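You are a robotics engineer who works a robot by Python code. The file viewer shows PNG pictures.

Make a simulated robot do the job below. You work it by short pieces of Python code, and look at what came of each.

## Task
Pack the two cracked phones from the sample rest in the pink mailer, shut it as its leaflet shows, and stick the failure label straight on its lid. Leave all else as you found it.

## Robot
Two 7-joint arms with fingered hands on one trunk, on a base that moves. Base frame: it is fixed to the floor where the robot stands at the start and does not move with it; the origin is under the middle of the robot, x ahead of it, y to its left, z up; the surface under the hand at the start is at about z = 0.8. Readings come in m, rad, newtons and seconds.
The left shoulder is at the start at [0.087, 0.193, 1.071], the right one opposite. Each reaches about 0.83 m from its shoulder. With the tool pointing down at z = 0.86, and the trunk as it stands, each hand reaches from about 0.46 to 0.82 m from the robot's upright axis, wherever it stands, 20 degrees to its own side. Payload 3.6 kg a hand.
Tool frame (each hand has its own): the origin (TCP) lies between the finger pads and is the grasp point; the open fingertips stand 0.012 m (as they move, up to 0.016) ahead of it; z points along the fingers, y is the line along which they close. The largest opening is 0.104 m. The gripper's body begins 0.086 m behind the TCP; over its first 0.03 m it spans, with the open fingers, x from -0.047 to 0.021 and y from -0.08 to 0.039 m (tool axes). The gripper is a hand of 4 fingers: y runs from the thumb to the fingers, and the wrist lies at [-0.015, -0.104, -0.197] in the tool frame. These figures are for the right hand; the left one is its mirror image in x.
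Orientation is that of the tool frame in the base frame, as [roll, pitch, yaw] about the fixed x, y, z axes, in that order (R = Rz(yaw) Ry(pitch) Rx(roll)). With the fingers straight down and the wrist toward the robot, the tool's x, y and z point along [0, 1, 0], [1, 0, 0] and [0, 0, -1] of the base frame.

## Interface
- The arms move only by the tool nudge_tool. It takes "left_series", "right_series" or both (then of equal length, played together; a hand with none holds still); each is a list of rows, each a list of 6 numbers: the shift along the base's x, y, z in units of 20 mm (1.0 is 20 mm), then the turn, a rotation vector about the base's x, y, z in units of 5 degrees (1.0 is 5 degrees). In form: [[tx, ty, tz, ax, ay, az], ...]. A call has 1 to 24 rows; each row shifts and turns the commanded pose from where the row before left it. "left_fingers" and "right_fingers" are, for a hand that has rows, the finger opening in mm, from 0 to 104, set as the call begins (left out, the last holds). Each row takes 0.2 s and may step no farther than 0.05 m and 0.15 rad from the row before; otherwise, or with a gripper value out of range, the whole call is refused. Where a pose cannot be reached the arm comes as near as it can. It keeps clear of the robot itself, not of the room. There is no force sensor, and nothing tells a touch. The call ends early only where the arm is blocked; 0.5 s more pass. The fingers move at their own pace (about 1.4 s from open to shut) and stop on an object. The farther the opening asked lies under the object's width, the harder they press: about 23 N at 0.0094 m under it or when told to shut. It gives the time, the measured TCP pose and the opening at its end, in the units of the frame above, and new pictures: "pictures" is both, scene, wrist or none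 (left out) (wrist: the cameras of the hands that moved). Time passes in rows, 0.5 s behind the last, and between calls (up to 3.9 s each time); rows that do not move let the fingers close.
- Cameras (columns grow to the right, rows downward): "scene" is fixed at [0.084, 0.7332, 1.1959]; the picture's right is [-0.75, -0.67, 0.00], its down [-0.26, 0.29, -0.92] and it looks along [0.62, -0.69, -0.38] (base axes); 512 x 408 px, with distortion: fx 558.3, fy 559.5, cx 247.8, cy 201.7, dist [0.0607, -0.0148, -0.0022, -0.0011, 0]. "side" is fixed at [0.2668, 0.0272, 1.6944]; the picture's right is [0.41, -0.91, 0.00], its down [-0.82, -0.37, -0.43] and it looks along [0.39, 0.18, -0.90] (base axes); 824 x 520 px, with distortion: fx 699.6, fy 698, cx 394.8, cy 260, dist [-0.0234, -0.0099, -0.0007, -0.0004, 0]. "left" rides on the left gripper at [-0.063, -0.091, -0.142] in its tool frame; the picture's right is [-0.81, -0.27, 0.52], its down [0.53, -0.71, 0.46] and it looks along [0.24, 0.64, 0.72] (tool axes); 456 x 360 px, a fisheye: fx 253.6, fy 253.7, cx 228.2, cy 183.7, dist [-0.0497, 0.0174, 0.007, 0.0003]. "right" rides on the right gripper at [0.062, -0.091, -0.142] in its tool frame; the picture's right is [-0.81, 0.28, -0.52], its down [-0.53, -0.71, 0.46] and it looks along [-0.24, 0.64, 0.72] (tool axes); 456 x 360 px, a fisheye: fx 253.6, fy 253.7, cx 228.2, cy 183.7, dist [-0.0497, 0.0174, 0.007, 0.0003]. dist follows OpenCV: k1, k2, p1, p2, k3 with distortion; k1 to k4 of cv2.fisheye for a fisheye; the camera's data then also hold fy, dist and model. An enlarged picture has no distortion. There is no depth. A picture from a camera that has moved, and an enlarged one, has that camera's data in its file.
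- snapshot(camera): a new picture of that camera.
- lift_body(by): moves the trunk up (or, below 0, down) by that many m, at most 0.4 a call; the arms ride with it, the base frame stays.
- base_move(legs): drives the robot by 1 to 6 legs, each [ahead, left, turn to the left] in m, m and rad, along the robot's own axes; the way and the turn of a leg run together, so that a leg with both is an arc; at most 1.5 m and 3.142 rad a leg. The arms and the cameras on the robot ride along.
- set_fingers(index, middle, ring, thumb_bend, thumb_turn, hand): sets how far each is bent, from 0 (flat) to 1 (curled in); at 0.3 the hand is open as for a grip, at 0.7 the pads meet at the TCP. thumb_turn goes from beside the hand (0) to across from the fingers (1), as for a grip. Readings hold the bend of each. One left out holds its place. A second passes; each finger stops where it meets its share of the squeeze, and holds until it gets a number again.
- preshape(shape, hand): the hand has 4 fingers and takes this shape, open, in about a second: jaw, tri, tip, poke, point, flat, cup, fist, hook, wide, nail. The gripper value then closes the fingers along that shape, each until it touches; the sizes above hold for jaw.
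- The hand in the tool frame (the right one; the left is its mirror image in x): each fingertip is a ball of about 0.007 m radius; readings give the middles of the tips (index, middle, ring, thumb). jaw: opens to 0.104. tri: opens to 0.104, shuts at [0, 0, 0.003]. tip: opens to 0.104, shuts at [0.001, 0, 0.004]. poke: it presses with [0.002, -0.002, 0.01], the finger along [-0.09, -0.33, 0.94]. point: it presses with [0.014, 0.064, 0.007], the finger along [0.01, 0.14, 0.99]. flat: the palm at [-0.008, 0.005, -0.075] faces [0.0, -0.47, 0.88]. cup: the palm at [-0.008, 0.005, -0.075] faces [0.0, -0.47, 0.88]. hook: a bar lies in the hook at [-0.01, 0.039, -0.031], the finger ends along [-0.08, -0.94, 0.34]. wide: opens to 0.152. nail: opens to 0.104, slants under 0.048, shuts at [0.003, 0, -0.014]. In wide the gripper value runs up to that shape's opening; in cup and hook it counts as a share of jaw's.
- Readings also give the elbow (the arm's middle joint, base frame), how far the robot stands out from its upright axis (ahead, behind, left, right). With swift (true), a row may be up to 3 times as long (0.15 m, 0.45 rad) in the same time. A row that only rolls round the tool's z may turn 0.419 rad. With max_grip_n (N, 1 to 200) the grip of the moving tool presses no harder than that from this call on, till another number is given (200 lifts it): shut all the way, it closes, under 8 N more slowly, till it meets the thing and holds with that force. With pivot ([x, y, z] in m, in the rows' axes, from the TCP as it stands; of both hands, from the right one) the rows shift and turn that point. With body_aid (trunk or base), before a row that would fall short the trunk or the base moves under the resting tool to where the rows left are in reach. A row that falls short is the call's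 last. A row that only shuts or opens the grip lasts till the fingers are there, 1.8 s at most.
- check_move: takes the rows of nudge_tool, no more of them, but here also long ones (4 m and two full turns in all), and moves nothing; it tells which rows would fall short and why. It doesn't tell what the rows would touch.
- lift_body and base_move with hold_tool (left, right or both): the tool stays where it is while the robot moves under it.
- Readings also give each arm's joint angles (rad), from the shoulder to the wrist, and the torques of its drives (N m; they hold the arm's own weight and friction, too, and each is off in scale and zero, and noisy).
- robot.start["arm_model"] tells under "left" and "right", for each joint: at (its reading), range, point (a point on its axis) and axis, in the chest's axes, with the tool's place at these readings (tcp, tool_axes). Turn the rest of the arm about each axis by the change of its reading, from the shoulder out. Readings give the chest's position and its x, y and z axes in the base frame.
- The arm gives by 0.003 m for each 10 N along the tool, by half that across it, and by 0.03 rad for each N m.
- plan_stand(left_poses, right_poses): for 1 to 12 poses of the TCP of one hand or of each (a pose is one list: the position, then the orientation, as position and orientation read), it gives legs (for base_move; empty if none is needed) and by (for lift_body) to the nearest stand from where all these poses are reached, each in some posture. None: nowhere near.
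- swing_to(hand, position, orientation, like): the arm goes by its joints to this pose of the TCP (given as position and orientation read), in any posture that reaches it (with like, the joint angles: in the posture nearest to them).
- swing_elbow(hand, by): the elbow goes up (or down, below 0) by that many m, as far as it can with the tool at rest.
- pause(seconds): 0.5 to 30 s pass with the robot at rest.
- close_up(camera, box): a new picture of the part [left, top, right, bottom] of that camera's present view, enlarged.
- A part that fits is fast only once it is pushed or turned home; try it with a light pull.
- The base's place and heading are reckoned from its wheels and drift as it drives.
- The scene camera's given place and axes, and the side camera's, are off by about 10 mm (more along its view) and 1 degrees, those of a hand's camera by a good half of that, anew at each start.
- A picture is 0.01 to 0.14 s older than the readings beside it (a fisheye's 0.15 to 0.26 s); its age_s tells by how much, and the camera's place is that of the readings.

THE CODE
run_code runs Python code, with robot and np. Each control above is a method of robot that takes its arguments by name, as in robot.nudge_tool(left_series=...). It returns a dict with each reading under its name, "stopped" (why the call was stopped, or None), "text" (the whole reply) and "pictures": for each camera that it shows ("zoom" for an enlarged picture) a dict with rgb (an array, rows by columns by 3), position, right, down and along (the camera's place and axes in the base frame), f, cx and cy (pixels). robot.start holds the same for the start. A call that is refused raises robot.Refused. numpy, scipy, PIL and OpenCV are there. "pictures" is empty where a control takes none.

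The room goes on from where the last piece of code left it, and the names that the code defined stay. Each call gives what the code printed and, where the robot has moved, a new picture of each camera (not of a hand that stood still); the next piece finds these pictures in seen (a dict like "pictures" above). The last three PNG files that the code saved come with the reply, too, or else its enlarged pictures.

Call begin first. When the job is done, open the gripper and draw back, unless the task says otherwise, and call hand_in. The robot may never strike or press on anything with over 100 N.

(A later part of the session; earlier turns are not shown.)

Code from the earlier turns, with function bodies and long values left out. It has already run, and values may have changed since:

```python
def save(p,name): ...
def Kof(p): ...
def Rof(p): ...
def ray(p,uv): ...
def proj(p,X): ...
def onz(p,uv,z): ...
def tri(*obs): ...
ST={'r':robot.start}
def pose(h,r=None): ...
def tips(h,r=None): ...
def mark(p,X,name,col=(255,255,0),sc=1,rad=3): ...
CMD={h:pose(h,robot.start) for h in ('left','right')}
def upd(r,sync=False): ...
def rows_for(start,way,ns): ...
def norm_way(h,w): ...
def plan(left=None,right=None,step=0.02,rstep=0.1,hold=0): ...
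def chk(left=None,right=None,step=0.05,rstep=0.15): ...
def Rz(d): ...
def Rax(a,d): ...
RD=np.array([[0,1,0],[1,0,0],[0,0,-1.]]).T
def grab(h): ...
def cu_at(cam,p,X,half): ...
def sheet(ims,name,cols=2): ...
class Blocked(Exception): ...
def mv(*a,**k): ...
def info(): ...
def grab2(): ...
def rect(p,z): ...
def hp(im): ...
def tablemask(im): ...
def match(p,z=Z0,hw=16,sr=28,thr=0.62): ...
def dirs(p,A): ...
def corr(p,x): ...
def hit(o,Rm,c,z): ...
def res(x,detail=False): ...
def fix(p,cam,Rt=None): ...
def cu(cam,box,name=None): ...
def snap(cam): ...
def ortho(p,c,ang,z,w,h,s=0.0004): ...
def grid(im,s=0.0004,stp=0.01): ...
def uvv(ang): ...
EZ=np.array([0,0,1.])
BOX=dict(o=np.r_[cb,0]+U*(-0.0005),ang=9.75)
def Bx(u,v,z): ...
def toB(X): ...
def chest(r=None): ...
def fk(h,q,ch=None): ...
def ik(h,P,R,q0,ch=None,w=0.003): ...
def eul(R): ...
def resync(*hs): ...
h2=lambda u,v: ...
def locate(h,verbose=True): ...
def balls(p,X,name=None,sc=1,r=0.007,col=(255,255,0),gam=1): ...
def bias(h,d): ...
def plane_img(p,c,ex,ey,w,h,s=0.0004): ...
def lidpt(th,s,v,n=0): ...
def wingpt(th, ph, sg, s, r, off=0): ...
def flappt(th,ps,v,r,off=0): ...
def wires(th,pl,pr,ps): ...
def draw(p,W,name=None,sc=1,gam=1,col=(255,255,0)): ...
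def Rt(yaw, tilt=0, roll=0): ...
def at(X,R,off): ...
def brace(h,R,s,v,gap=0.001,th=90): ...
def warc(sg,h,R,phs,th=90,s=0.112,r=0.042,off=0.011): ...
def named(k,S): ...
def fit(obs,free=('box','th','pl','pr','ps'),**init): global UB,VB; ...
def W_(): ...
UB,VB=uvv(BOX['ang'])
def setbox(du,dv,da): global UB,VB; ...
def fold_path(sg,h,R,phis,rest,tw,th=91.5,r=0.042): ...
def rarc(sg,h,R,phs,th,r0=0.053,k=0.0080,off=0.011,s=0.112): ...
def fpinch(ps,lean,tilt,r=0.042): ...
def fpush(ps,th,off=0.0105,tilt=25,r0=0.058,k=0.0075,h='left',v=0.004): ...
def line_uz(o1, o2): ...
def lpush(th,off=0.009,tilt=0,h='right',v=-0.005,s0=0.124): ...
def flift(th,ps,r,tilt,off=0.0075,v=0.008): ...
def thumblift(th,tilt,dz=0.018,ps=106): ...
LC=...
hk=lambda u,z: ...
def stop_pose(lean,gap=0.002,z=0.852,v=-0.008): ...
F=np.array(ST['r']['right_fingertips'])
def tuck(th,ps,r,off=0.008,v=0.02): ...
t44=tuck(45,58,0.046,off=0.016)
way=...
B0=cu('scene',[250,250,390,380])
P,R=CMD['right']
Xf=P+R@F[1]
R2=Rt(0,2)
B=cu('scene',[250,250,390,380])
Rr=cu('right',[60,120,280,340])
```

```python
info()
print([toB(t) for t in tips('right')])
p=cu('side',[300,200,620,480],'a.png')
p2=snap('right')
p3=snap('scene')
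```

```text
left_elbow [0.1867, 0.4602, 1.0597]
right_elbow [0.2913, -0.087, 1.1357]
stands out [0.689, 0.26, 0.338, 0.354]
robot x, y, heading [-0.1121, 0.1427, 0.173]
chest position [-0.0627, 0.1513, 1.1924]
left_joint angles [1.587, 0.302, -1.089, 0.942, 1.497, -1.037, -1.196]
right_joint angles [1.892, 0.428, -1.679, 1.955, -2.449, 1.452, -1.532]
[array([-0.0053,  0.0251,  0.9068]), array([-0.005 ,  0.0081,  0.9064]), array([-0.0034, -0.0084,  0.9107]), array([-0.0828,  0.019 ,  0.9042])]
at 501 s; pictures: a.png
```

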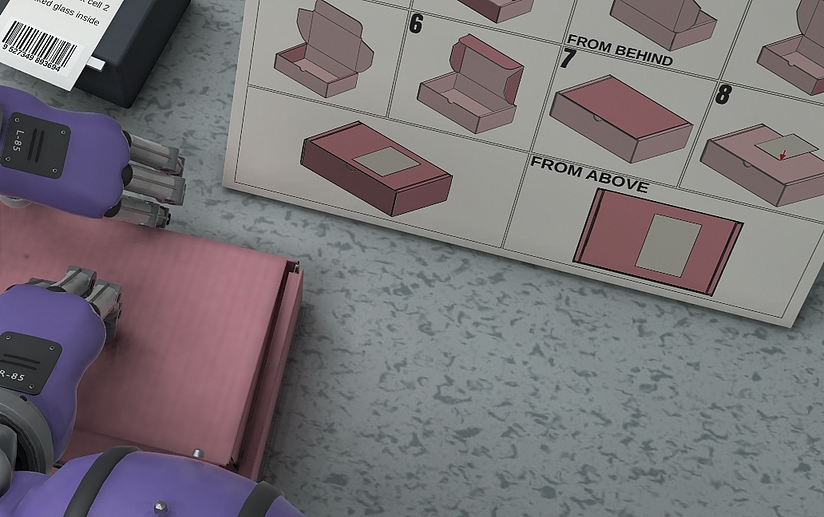

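```python
from PIL import Image
ps=snap('side'); pl=snap('left')
def sv(p,name,sc=2,gam=0.8):
    im=(255*(p['rgb']/255.)**gam).astype(np.uint8)
    Image.fromarray(im).resize((im.shape[1]*sc,im.shape[0]*sc),Image.LANCZOS).save(name)
sv(p2,'r.png'); sv(p3,'s.png'); sv(ps,'d.png',1)
print(ST['r'].keys())
print(CMD)
```

```text
dict_keys(['stopped', 'text', 't', 'left_position', 'left_orientation', 'left_grip_width', 'left_shape', 'left_bend', 'left_fingertips', 'left_joint angles', 'left_joint torques', 'left_elbow', 'right_position', 'right_orientation', 'right_grip_width', 'right_shape', 'right_bend', 'right_fingertips', 'right_joint angles', 'right_joint torques', 'right_elbow', "right joints allow a turn about the tool's z of", 'trunk travel left (down, up)', 'robot x, y, heading', 'stands out', 'chest position', 'chest axes', 'pictures'])
{'left': (array([0.5223, 0.2874, 0.8529]), array([[ 0.9398,  0.231 ,  0.2518],
       [ 0.2231, -0.973 ,  0.0598],
       [ 0.2588, -0.    , -0.9659]])), 'right': (array([0.3856, 0.2394, 0.9097]), array([[-0.1882,  0.9815,  0.0343],
       [ 0.9821,  0.1881,  0.0066],
       [ 0.    ,  0.0349, -0.9994]]))}
at 501 s; pictures: r.png, s.png, d.png
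```

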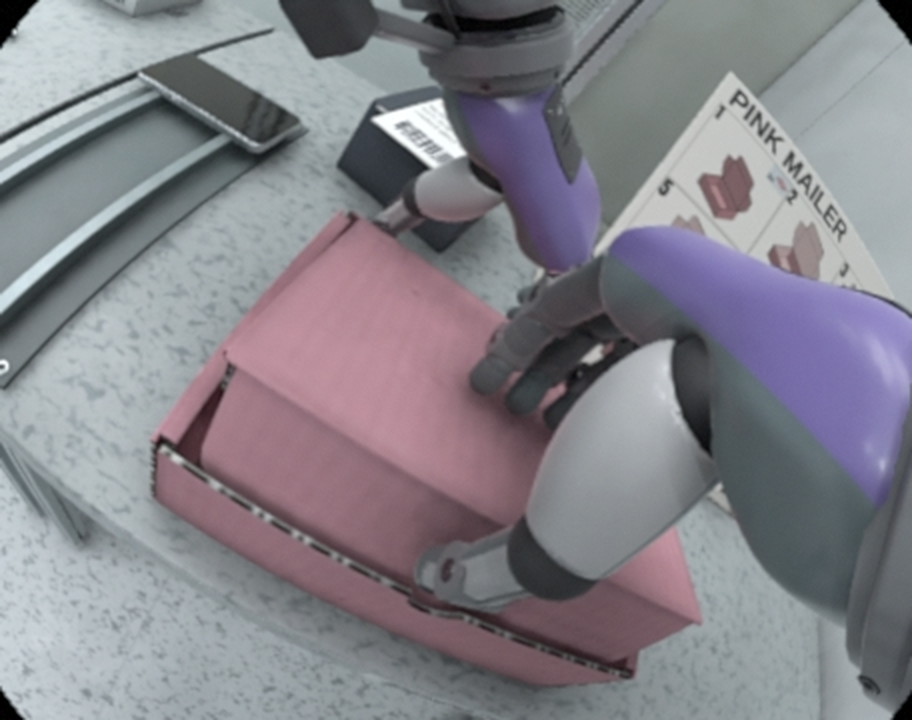

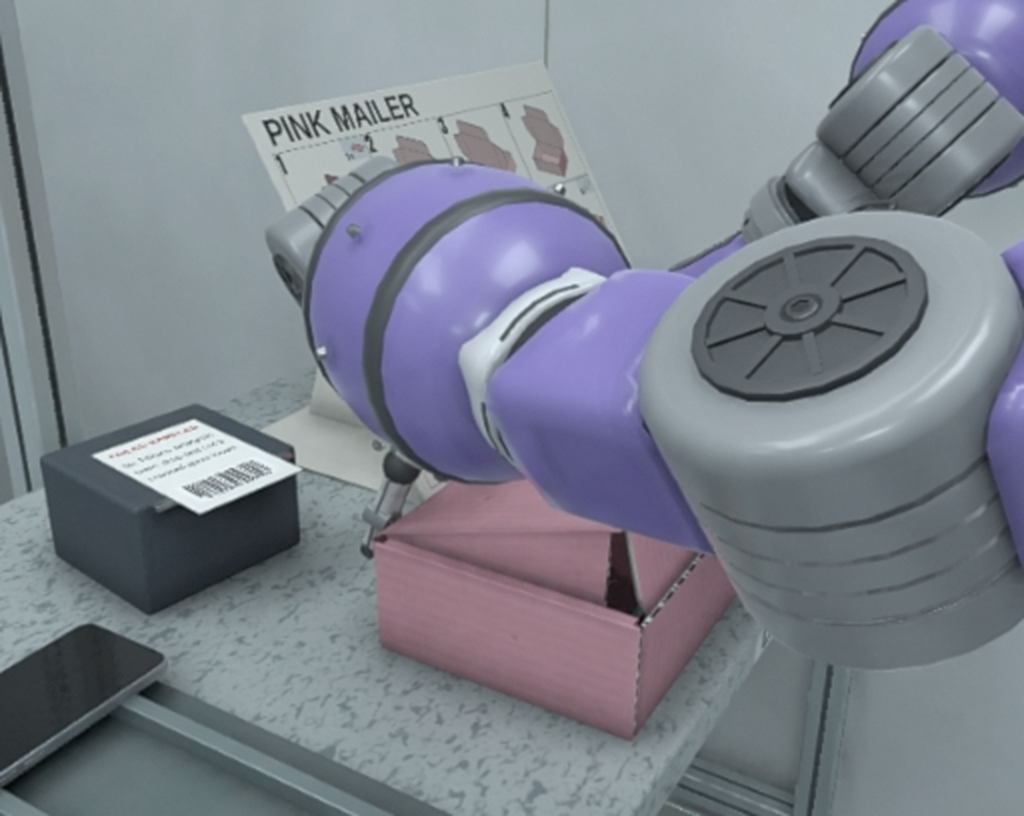

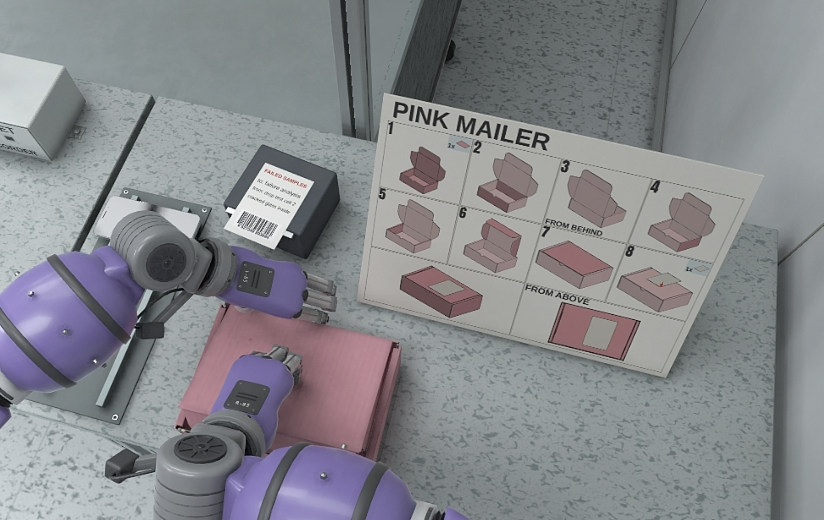

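```python
a=cu('side',[365,100,565,280],'a.png')
b=cu('side',[520,140,760,320],'b.png')
c=cu('side',[520,280,680,380],'c.png'); LEAF2=c
```

```text
at 501 s; pictures: a.png, b.png, c.png
```

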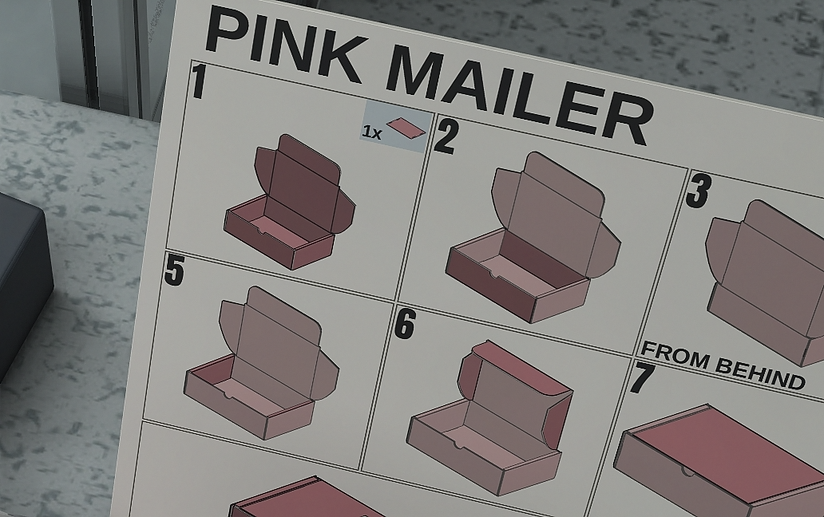

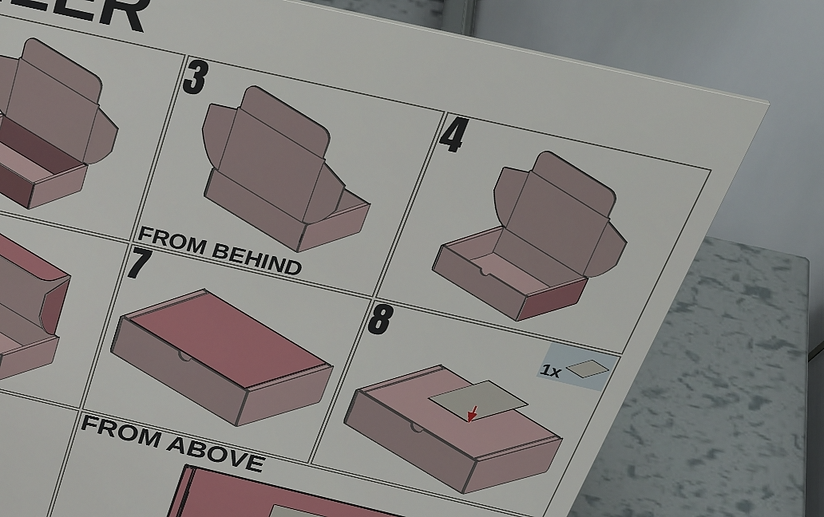

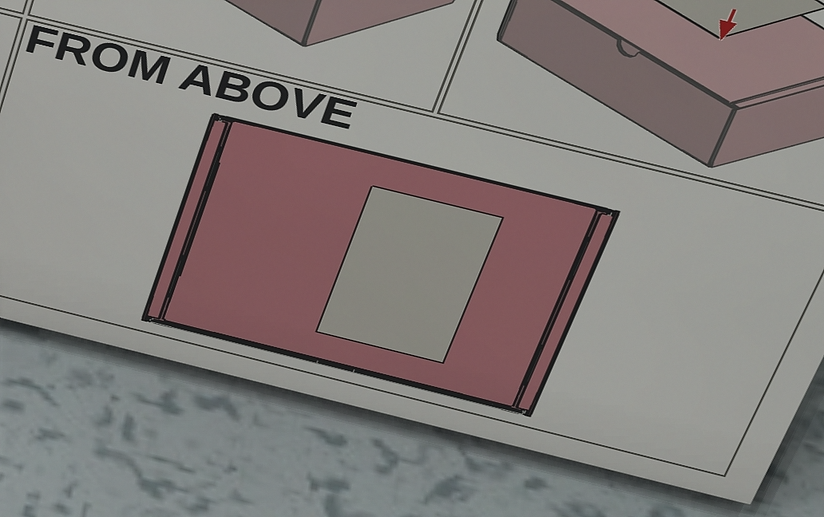

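```python
import cv2
H=cv2.getPerspectiveTransform(np.float32([[213,114],[620,211],[530,416],[141,320]]),np.float32([[117,80.5],[-117,80.5],[-117,-80.5],[117,-80.5]]))
print(cv2.perspectiveTransform(np.float32([[[372,186],[503,217],[443,362],[316,331]]]),H))
o=np.array(ST['r']['right_fingertips'])[1]
print(o)
wp=[at(Bx(-0.010,0.008,0.902),Rt(0,-1),o), at(Bx(-0.013,0.008,0.897),Rt(0,-4),o), at(Bx(-0.016,0.008,0.892),Rt(0,-8),o)]
print(chk(right=wp))
mv(right=wp,rf=68,step=0.003,hold=2)
print([toB(t) for t in tips('right')])
```

```text
[[[ 17.7703  56.9071]
  [-57.7797  57.1764]
  [-57.9346 -56.5085]
  [ 17.7301 -56.6463]]]
[-0.0112  0.0381  0.0042]
every row is in reach
right fingertips at the last pose, as now bent (base frame): [[0.412, 0.25, 0.89], [0.416, 0.233, 0.89], [0.42, 0.216, 0.894], [0.339, 0.229, 0.902]]
right at [0.3772 0.2379 0.8994] err mm [ 0.4  0.9 -2.1] rot err deg [ 0.5 -0.1  0.4] grip 0.0664
[array([-0.0123,  0.026 ,  0.8904]), array([-0.0138,  0.009 ,  0.8902]), array([-0.0109, -0.0078,  0.8932]), array([-0.0944,  0.0203,  0.9024])]
at 503 s; pictures: scene, right, side
```

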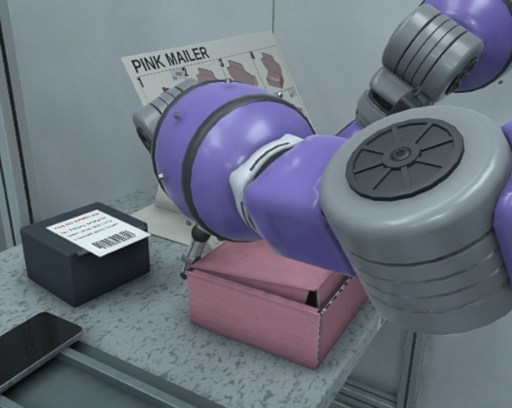

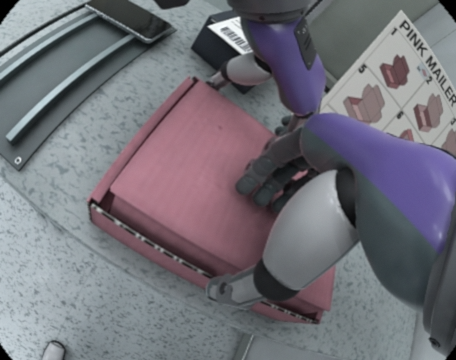

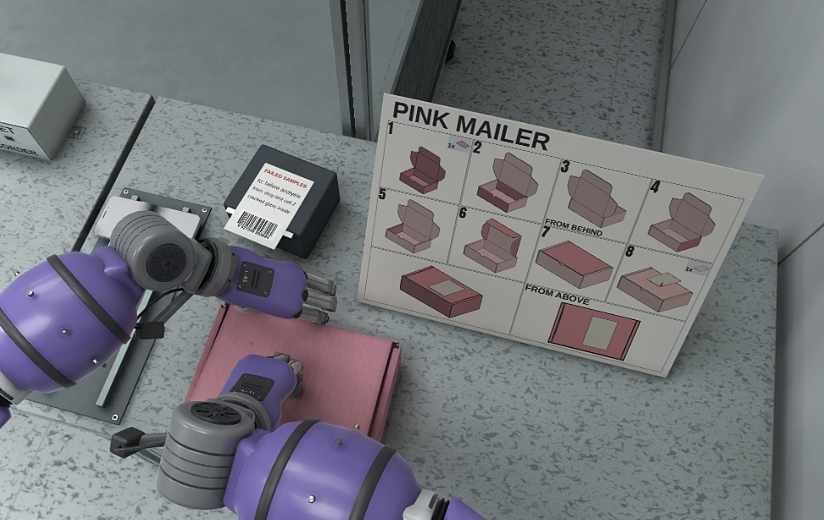

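```python
o=np.array(ST['r']['right_fingertips'])[1]
wp=[at(Bx(-0.018,0.008,0.886),Rt(0,-9),o), at(Bx(-0.019,0.008,0.8795),Rt(0,-10),o)]
mv(right=wp,step=0.002,hold=2)
print([toB(t) for t in tips('right')], ST['r']['right_bend'])
a=cu('scene',[170,220,390,390],'a.png')
b=cu('right',[70,60,350,340],'b.png')
```

```text
right at [0.372  0.2361 0.8894] err mm [-0.7 -0.3 -0.7] rot err deg [ 0.3 -0.5  0.4] grip 0.0671
[array([-0.018 ,  0.0251,  0.8792]), array([-0.0185,  0.009 ,  0.8781]), array([-0.0166, -0.0087,  0.8821]), array([-0.0997,  0.0196,  0.8936])] [0.44, 0.44, 0.44, 0.45, 0.99]
at 505 s; pictures: scene, right, side, a.png, b.png
```

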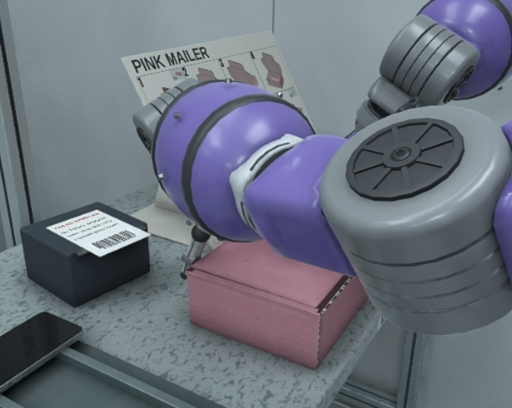

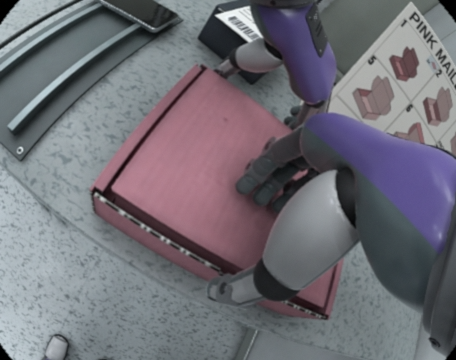

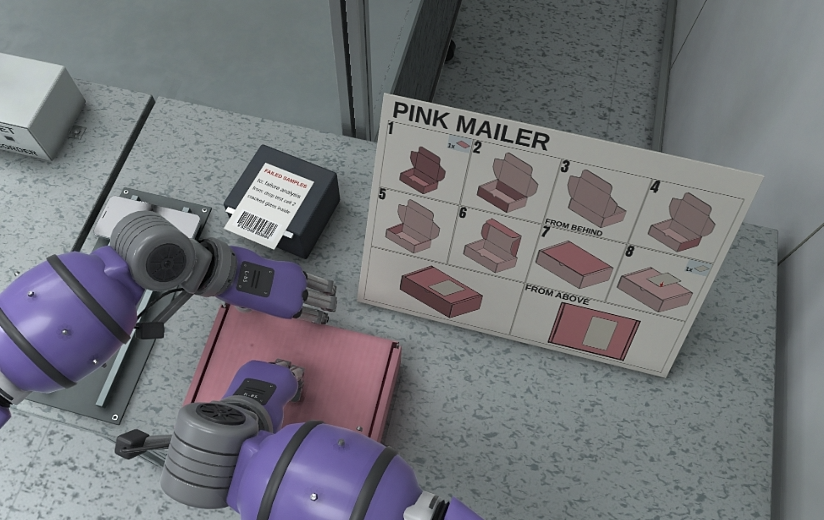

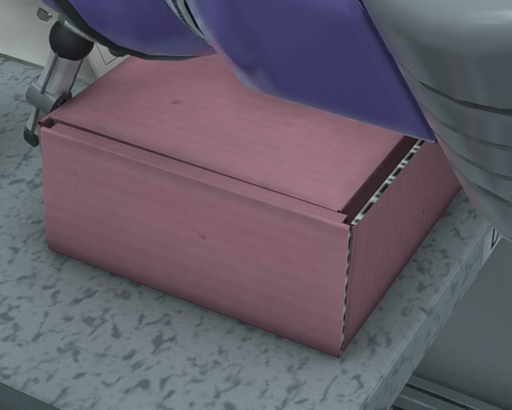

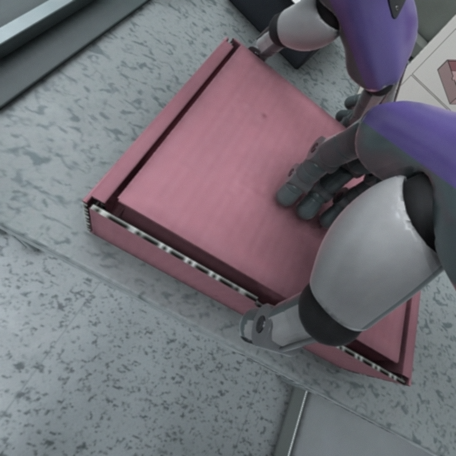

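```python
P,R=CMD['right']
mv(right=(P-0.0025*EZ,R),step=0.001,hold=2)
print([toB(t) for t in tips('right')], ST['r']['right_bend'], ST['r']['right_joint torques'])
a=cu('scene',[250,250,380,354],'a.png')
b=cu('right',[70,60,350,340],'b.png')
```

```text
right at [0.3727 0.236  0.8865] err mm [ 0.  -0.4 -1.1] rot err deg [ 0.5 -0.6  0.3] grip 0.0665
[array([-0.0173,  0.0248,  0.8764]), array([-0.0173,  0.0083,  0.8774]), array([-0.016 , -0.009 ,  0.8792]), array([-0.0991,  0.0194,  0.8906])] [0.44, 0.44, 0.44, 0.45, 0.99] [14.8, 0.43, 6.73, 1.0, -0.43, -0.24, -0.13]
at 506 s; pictures: scene, side, a.png, b.png
```

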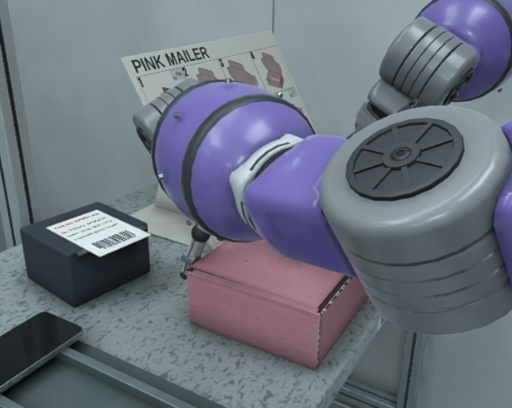

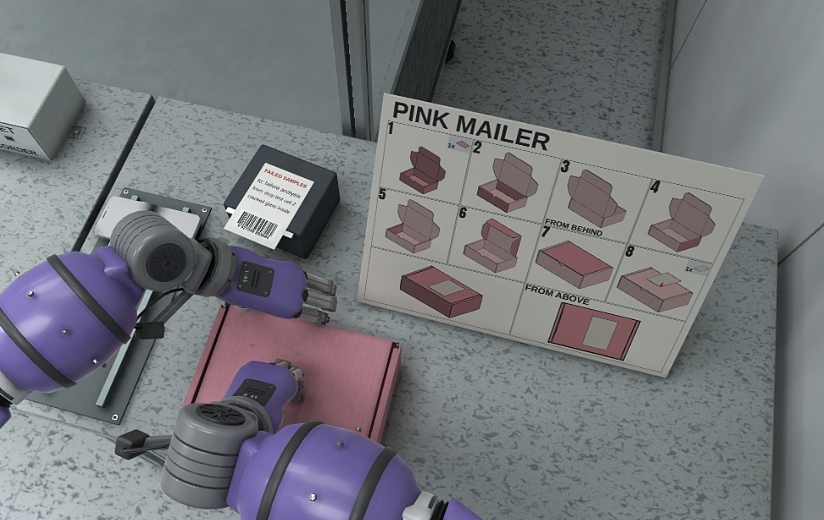

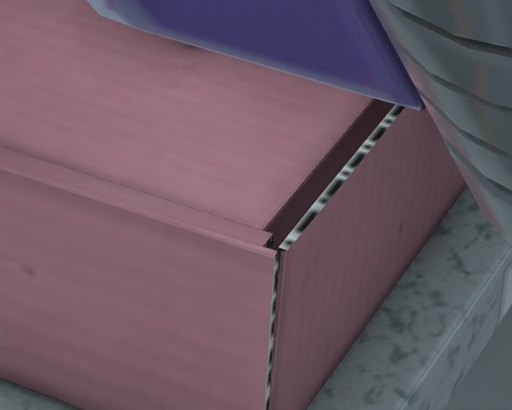

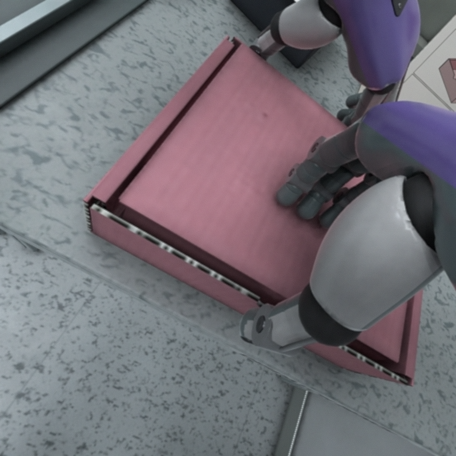

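```python
P,R=CMD['right']; PRESS=(P.copy(),R.copy())
mv(right=(P+0.025*EZ,R),step=0.004,hold=2)
upd(robot.pause(seconds=2))
a=cu('scene',[250,250,380,354],'a.png')
b=cu('right',[70,60,350,340],'b.png')
```

```text
right at [0.3724 0.2347 0.9112] err mm [-0.3 -1.7 -1.4] rot err deg [ 0.5 -0.4  0.4] grip 0.0665
at 510 s; pictures: scene, right, side, a.png, b.png
```

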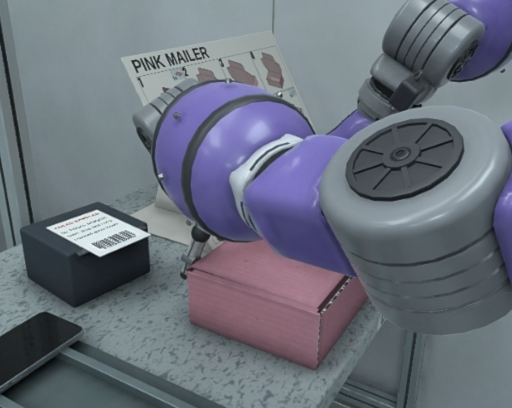

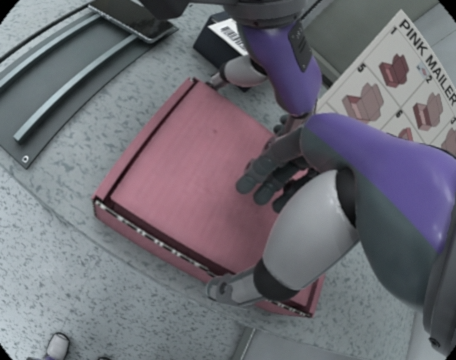

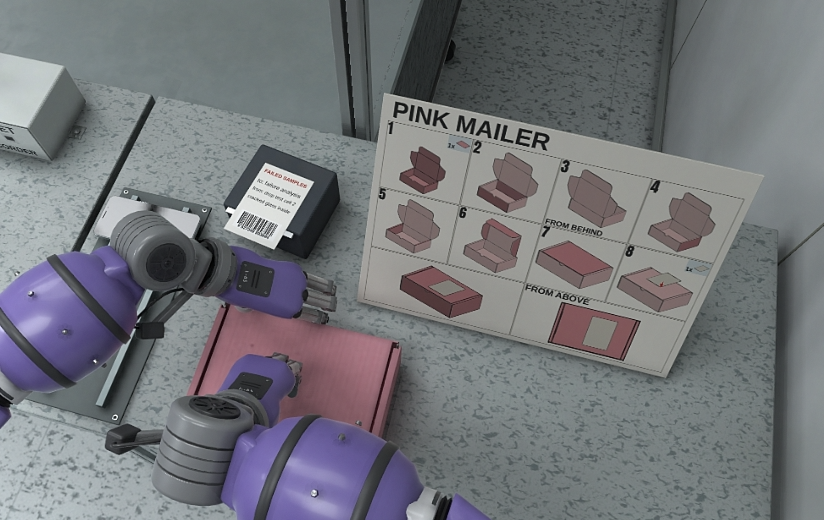

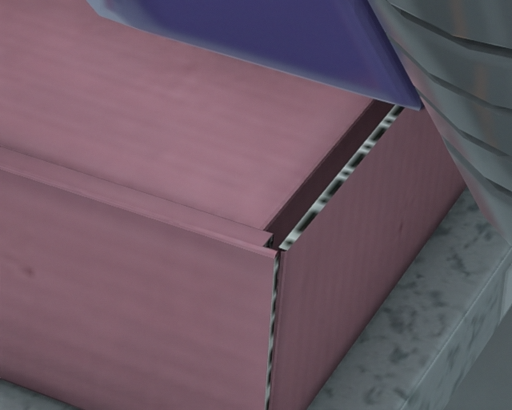

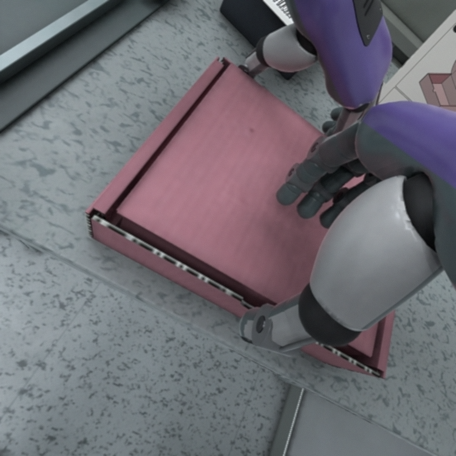

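```python
P,R=CMD['right']; Pl,Rl=CMD['left']
mv(left=(Pl+0.075*EZ+0.004*UB,Rl),right=(P+0.05*EZ,R),step=0.008)
mv(left=[(Bx(0.03,0.2,1.02),Rt(-60,0)),(Bx(-0.17,0.25,1.08),Rt(0,0))],right=[(Bx(-0.05,-0.1,1.0),Rt(4,0)),(Bx(-0.05,-0.22,1.03),Rt(8,0))],step=0.02)
info()
a=cu('scene',[160,210,400,400],'a.png')
b=cu('side',[150,280,430,500],'b.png')
c=cu('scene',[10,190,170,320],'c.png')
```

```text
left at [0.5267 0.2872 0.9288] err mm [ 0.4 -0.9  0.9] rot err deg [-0.2 -0.1 -0.1] grip 0.0833
right at [0.3717 0.2364 0.9603] err mm [-1.  -0.  -2.3] rot err deg [ 0.4 -0.4  0.4] grip 0.0665
left at [0.2296 0.4416 1.0767] err mm [11.  -0.1 -3.3] rot err deg [-0.1 -0.  -2.6] grip 0.0833
right at [0.4258 0.0022 1.027 ] err mm [ 0.8 -0.5 -3. ] rot err deg [ 0.6 -0.3  0.1] grip 0.0665
left_elbow [-0.044, 0.6551, 1.1761]
right_elbow [0.1764, -0.2861, 1.1916]
stands out [0.578, 0.26, 0.562, 0.541]
robot x, y, heading [-0.1121, 0.1427, 0.173]
chest position [-0.0632, 0.1518, 1.1914]
left_joint angles [1.735, 1.363, -0.819, 2.51, 1.328, -1.581, 1.051]
right_joint angles [2.068, 1.204, -1.461, 2.115, -1.95, 1.208, -2.318]
at 517 s; pictures: scene, right, left, side, a.png, b.png, c.png
```

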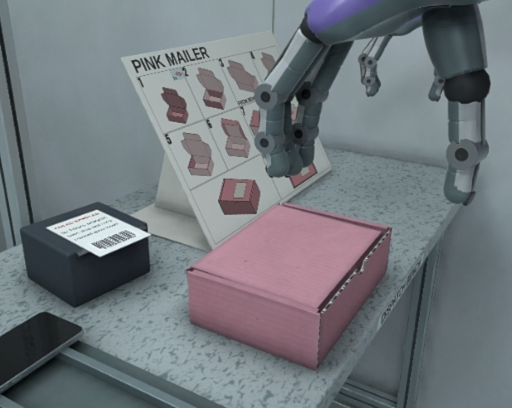

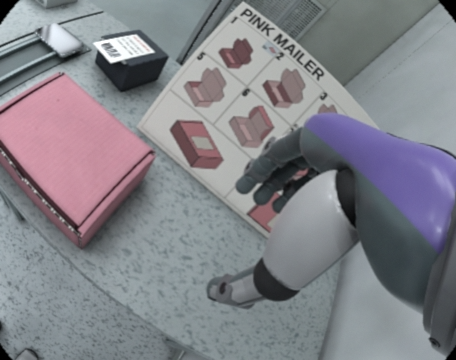

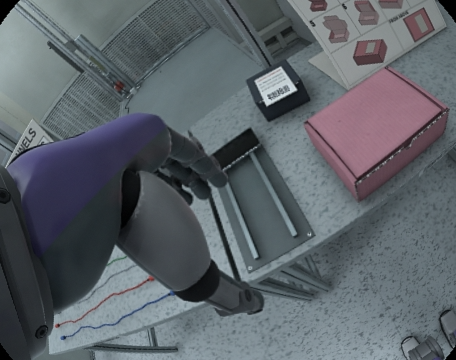

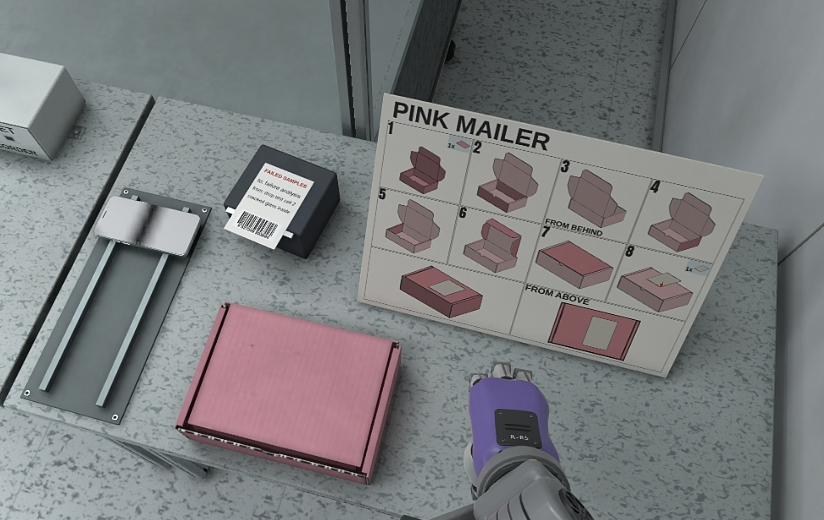

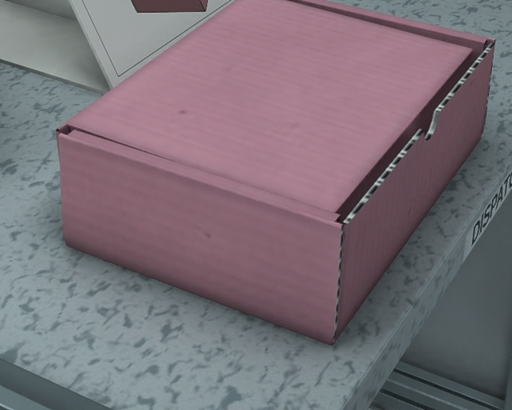

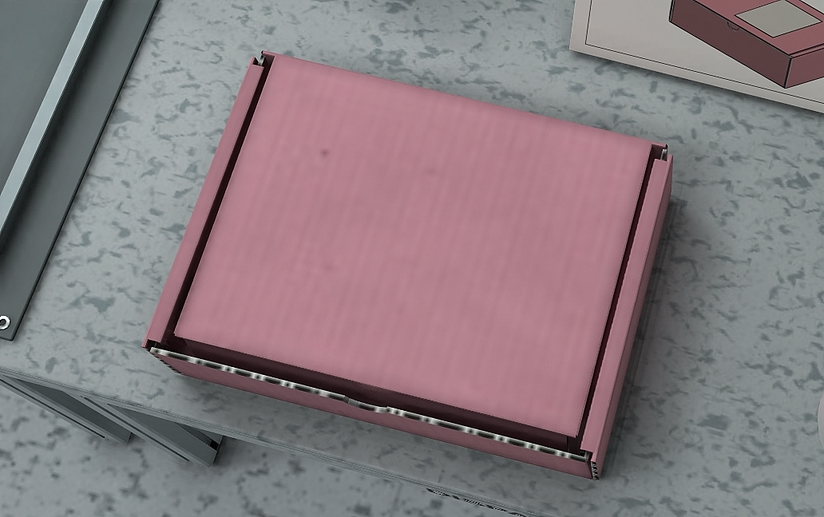

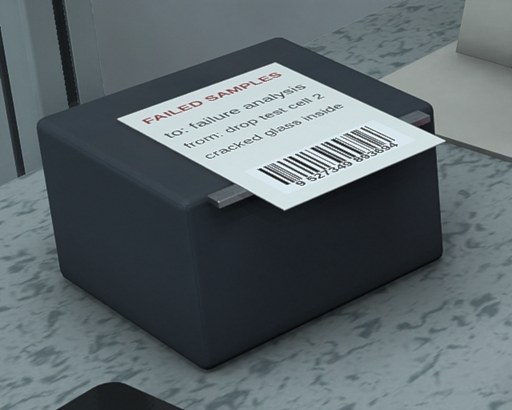

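```python
a1=cu('scene',[285,280,345,328],'a.png')
a2=cu('scene',[350,210,410,258],'b.png')
SB=b; SA=a
print(BOX)
```

```text
{'o': array([0.4326, 0.2282, 0.    ]), 'ang': 10.85}
at 517 s; pictures: a.png, b.png
```

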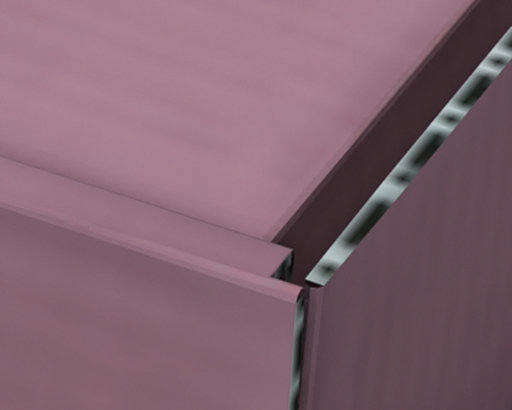

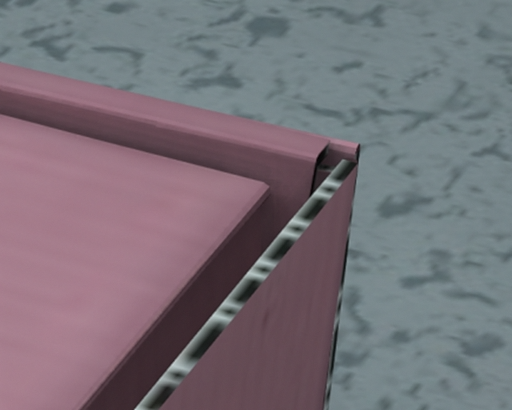

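```python
X,e=tri((a2,(269,184)),(SB,(578,436))); print('lid FR',toB(X),e)
X,e=tri((a2,(358,146)),(SB,(597,464))); print('rim FR',toB(X),e)
X,e=tri((a1,(302,290)),(SB,(144,342))); print('rim FL',toB(X),e)
X,e=tri((SA,(59,133)),(SB,(252,63))); print('rim BL',toB(X),e)
im=ortho(SB,BOX['o'],BOX['ang'],0.871,700,520)
im=im.copy()
for v in (-0.117,0.117,0): cv2.line(im,(int(350-v/0.0004),0),(int(350-v/0.0004),519),(0,255,0),1)
for u in (-0.0805,0.0805,0): cv2.line(im,(0,int(260-u/0.0004)),(699,int(260-u/0.0004)),(0,255,0),1)
Image.fromarray(im).save('o.png')
```

```text
lid FR [-0.0743 -0.104   0.8673] [0.0004, 0.0004]
rim FR [-0.0848 -0.1164  0.871 ] [0.0003, 0.0003]
rim FL [-0.0816  0.1179  0.8723] [0.0013, 0.0013]
rim BL [0.0763 0.117  0.8721] [0.0019, 0.0019]
at 517 s; pictures: o.png
```

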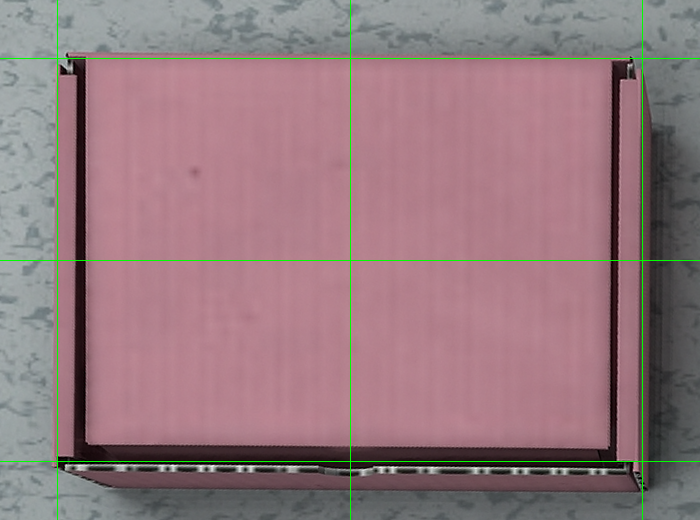

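```python
for h in ('left','right'):
    print(h,[ (j['range']) for j in robot.start['arm_model'][h]['joints']] if 'joints' in robot.start['arm_model'][h] else robot.start['arm_model'][h].keys())
def Rb(yaw,tilt,roll=0): return Rz(yaw)@Rax([0,1,0],-tilt)@RD@Rz(roll)
for h in ('left','right'):
    print('----',h)
    print(chk(**{h:[(np.array([0.50,0.36,1.0]),Rb(0,30)),(np.array([0.55,0.37,0.92]),Rb(0,45)),(np.array([0.59,0.37,0.877]),Rb(0,45)),(np.array([0.56,0.37,0.98]),Rb(0,45)),(Bx(-0.03,-0.02,0.98),Rt(0,45)),(Bx(-0.048,-0.02,0.89),Rt(0,65))]}))
```

```text
left dict_keys(['at', 'range', 'point', 'axis', 'slides', 'tcp', 'tool_axes'])
right dict_keys(['at', 'range', 'point', 'axis', 'slides', 'tcp', 'tool_axes'])
---- left
every row is in reach
left fingertips at the last pose, as now bent (base frame): [[0.425, 0.197, 0.93], [0.423, 0.213, 0.931], [0.417, 0.229, 0.932], [0.382, 0.199, 0.841]]
---- right
right hand would fall short: row 12, 21, 22, 23 (row 12: joint 2, 5 at its end (1 is at the shoulder); short by 0.005 m and 0.0 rad; another posture of the arm reaches the last pose; with body_aid the robot looks for a place from which the rows are in reach)
right fingertips at the last pose, as now bent (base frame): [[0.41, 0.209, 0.923], [0.412, 0.193, 0.923], [0.413, 0.175, 0.925], [0.376, 0.196, 0.848]]
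at 517 s; pictures: scene, side
```

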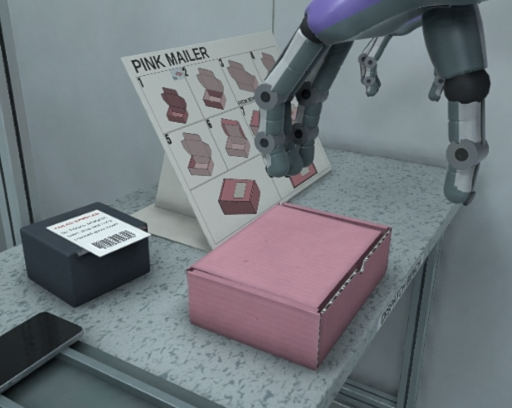

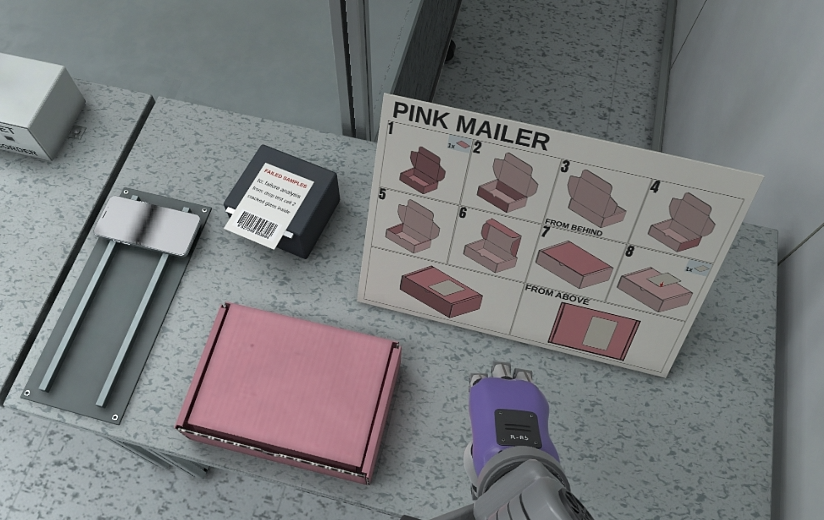

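```python
mv(left=[(np.array([0.40,0.40,1.04]),Rb(3,20)),(np.array([0.52,0.37,0.98]),Rb(0,45))],lf=30,step=0.025,hold=2)
mv(left=(None,None),lf=0,hold=6)
print('jaw',ST['r']['left_fingertips'],ST['r']['left_grip_width'],ST['r']['left_bend'])
uv=proj(snap('scene'),pose('left')[0])[0]; print(uv)
bx=[int(uv[0]-50),int(uv[1]-70),int(uv[0]+80),int(uv[1]+34)]
a=cu('scene',bx,'a.png')
upd(robot.preshape(shape='tri',hand='left'))
mv(left=(None,None),lf=0,hold=8)
print('tri',ST['r']['left_fingertips'],ST['r']['left_grip_width'],ST['r']['left_bend'])
b=cu('scene',bx,'b.png')
c=cu('left',[140,120,280,230],'c.png')
info()
```

```text
left at [0.5315 0.3697 0.9759] err mm [11.5 -0.3 -4.1] rot err deg [ 1.8  0.2 -2.1] grip 0.0302
left at [0.5313 0.3697 0.976 ] err mm [11.3 -0.3 -4. ] rot err deg [ 1.8  0.3 -2.1] grip 0.0
jaw [[-0.0075, 0.0031, 0.0039], [0.0094, 0.0013, 0.0034], [0.0269, 0.0042, -0.0001], [0.0009, -0.0011, 0.0008]] 0.0 [0.7, 0.72, 0.71, 0.72, 1.0]
[148.3431 177.7127]
left at [0.5313 0.3697 0.976 ] err mm [11.3 -0.3 -4. ] rot err deg [ 1.8  0.3 -2.1] grip 0.0
tri [[-0.0104, 0.0006, 0.0026], [0.0088, -0.0004, 0.0025], [0.0249, -0.0055, -0.0654], [-0.0011, 0.0013, 0.0007]] 0.0 [0.71, 0.72, 1.0, 0.75, 1.0]
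left_elbow [0.085, 0.555, 1.0252]
right_elbow [0.1722, -0.286, 1.1979]
stands out [0.692, 0.26, 0.452, 0.54]
robot x, y, heading [-0.1121, 0.1427, 0.173]
chest position [-0.0638, 0.1515, 1.1945]
left_joint angles [1.293, 0.705, -1.021, 1.77, -0.175, -0.717, 1.196]
right_joint angles [2.094, 1.204, -1.506, 2.115, -1.951, 1.19, -2.309]
at 530 s; pictures: scene, left, side, a.png, b.png, c.png
```

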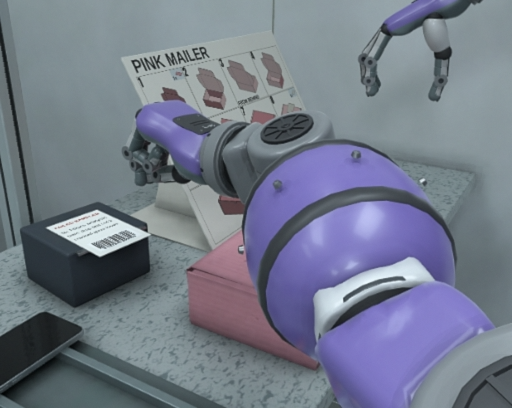

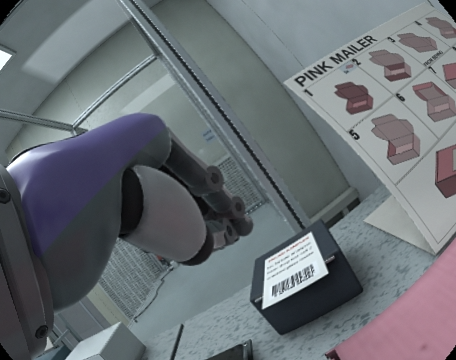

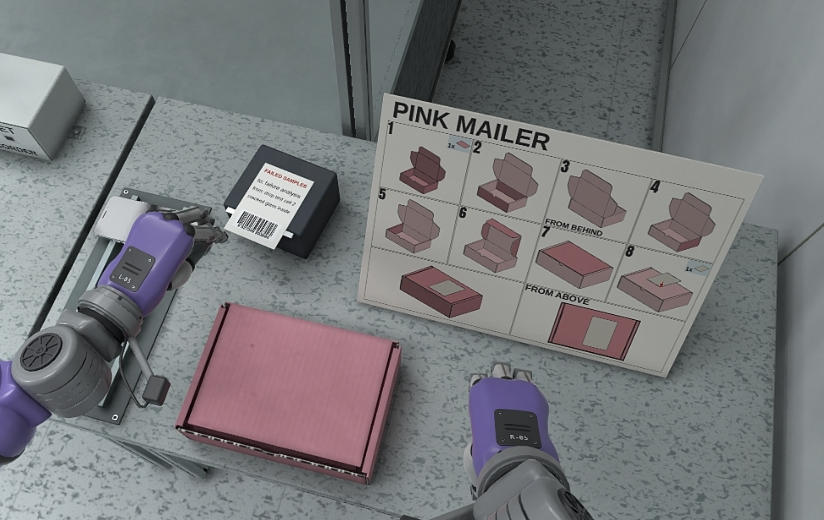

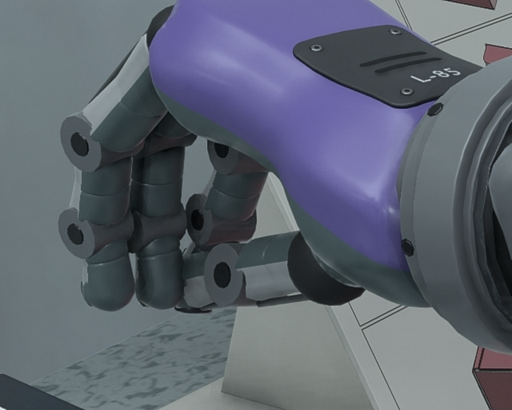

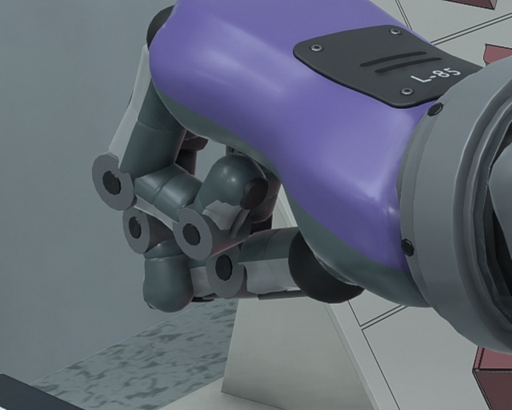

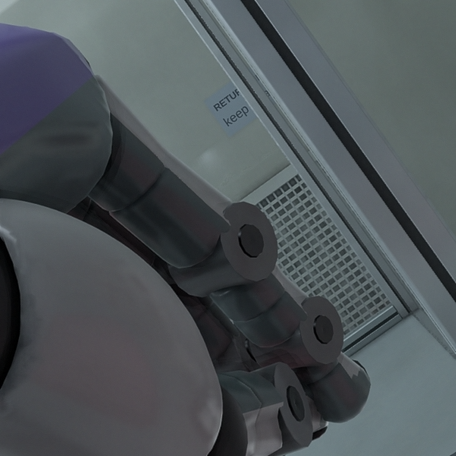

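```python
resync('left')
mv(left=(np.array([0.545,0.37,0.94]),Rb(0,50)),lf=40,step=0.01,hold=2)
mv(left=(np.array([0.545,0.37,0.905]),Rb(0,50)),step=0.008,hold=2)
print(ST['r']['left_fingertips'],tips('left'))
p,app=locate('left')
pl=snap('left')
L4=np.array([LC[k][0] for k in LC]); print(list(LC), L4)
uv=proj(pl,L4); print(uv)
c0=uv.mean(0); bx=[int(c0[0]-65),int(c0[1]-55),int(c0[0]+65),int(c0[1]+48)]
c=cu('left',bx,'c.png'); print(proj(c,L4)); 
if app: print(proj(app(c),L4))
info()
```

```text
left at [0.5456 0.3707 0.9394] err mm [ 0.6  0.7 -0.6] rot err deg [ 0.2 -0.3  0. ] grip 0.0396
left at [0.5455 0.3711 0.9061] err mm [0.5 1.1 1.1] rot err deg [ 0.2 -0.3  0.1] grip 0.0396
[[-0.0089, 0.0268, 0.0046], [0.009, 0.0267, 0.0043], [0.0244, -0.0072, -0.055], [0.0, -0.0269, 0.0028]] [[0.5662 0.3622 0.9238]
 [0.5658 0.3801 0.9239]
 [0.4985 0.3953 0.9358]
 [0.5305 0.3712 0.8836]]
left n 29 TCP true-read mm [-0.  -0.3  1.4] rot deg [-0.02 -0.12 -0.03]
['TL', 'TR', 'NL', 'NR', 'barL', 'barR'] [[0.6951 0.4073 0.8773]
 [0.6947 0.3313 0.8773]
 [0.5808 0.4076 0.8771]
 [0.581  0.3318 0.8771]
 [0.6051 0.419  0.8762]
 [0.606  0.3198 0.876 ]]
[[243.561  230.8221]
 [294.2185 200.3792]
 [220.5247 267.9467]
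 [296.9798 225.8015]
 [218.1166 263.2181]
 [308.158  212.1942]]
[[149.8196 214.4688]
 [313.8753 118.3146]
 [ 75.7823 340.5166]
 [325.3712 201.8966]
 [ 68.0434 323.8285]
 [363.0064 157.9116]]
[[151.173  218.1876]
 [315.3125 122.4198]
 [ 77.559  345.3075]
 [327.3048 207.3751]
 [ 69.6673 328.2336]
 [364.7997 163.0797]]
left_elbow [0.069, 0.518, 0.9691]
right_elbow [0.1749, -0.2872, 1.1955]
stands out [0.721, 0.26, 0.415, 0.54]
robot x, y, heading [-0.1121, 0.1427, 0.173]
chest position [-0.0623, 0.1507, 1.1924]
left_joint angles [1.084, 0.55, -0.894, 1.55, -0.653, -0.541, 1.457]
right_joint angles [2.098, 1.206, -1.503, 2.115, -1.948, 1.194, -2.311]
at 533 s; pictures: scene, left, side, c.png
```

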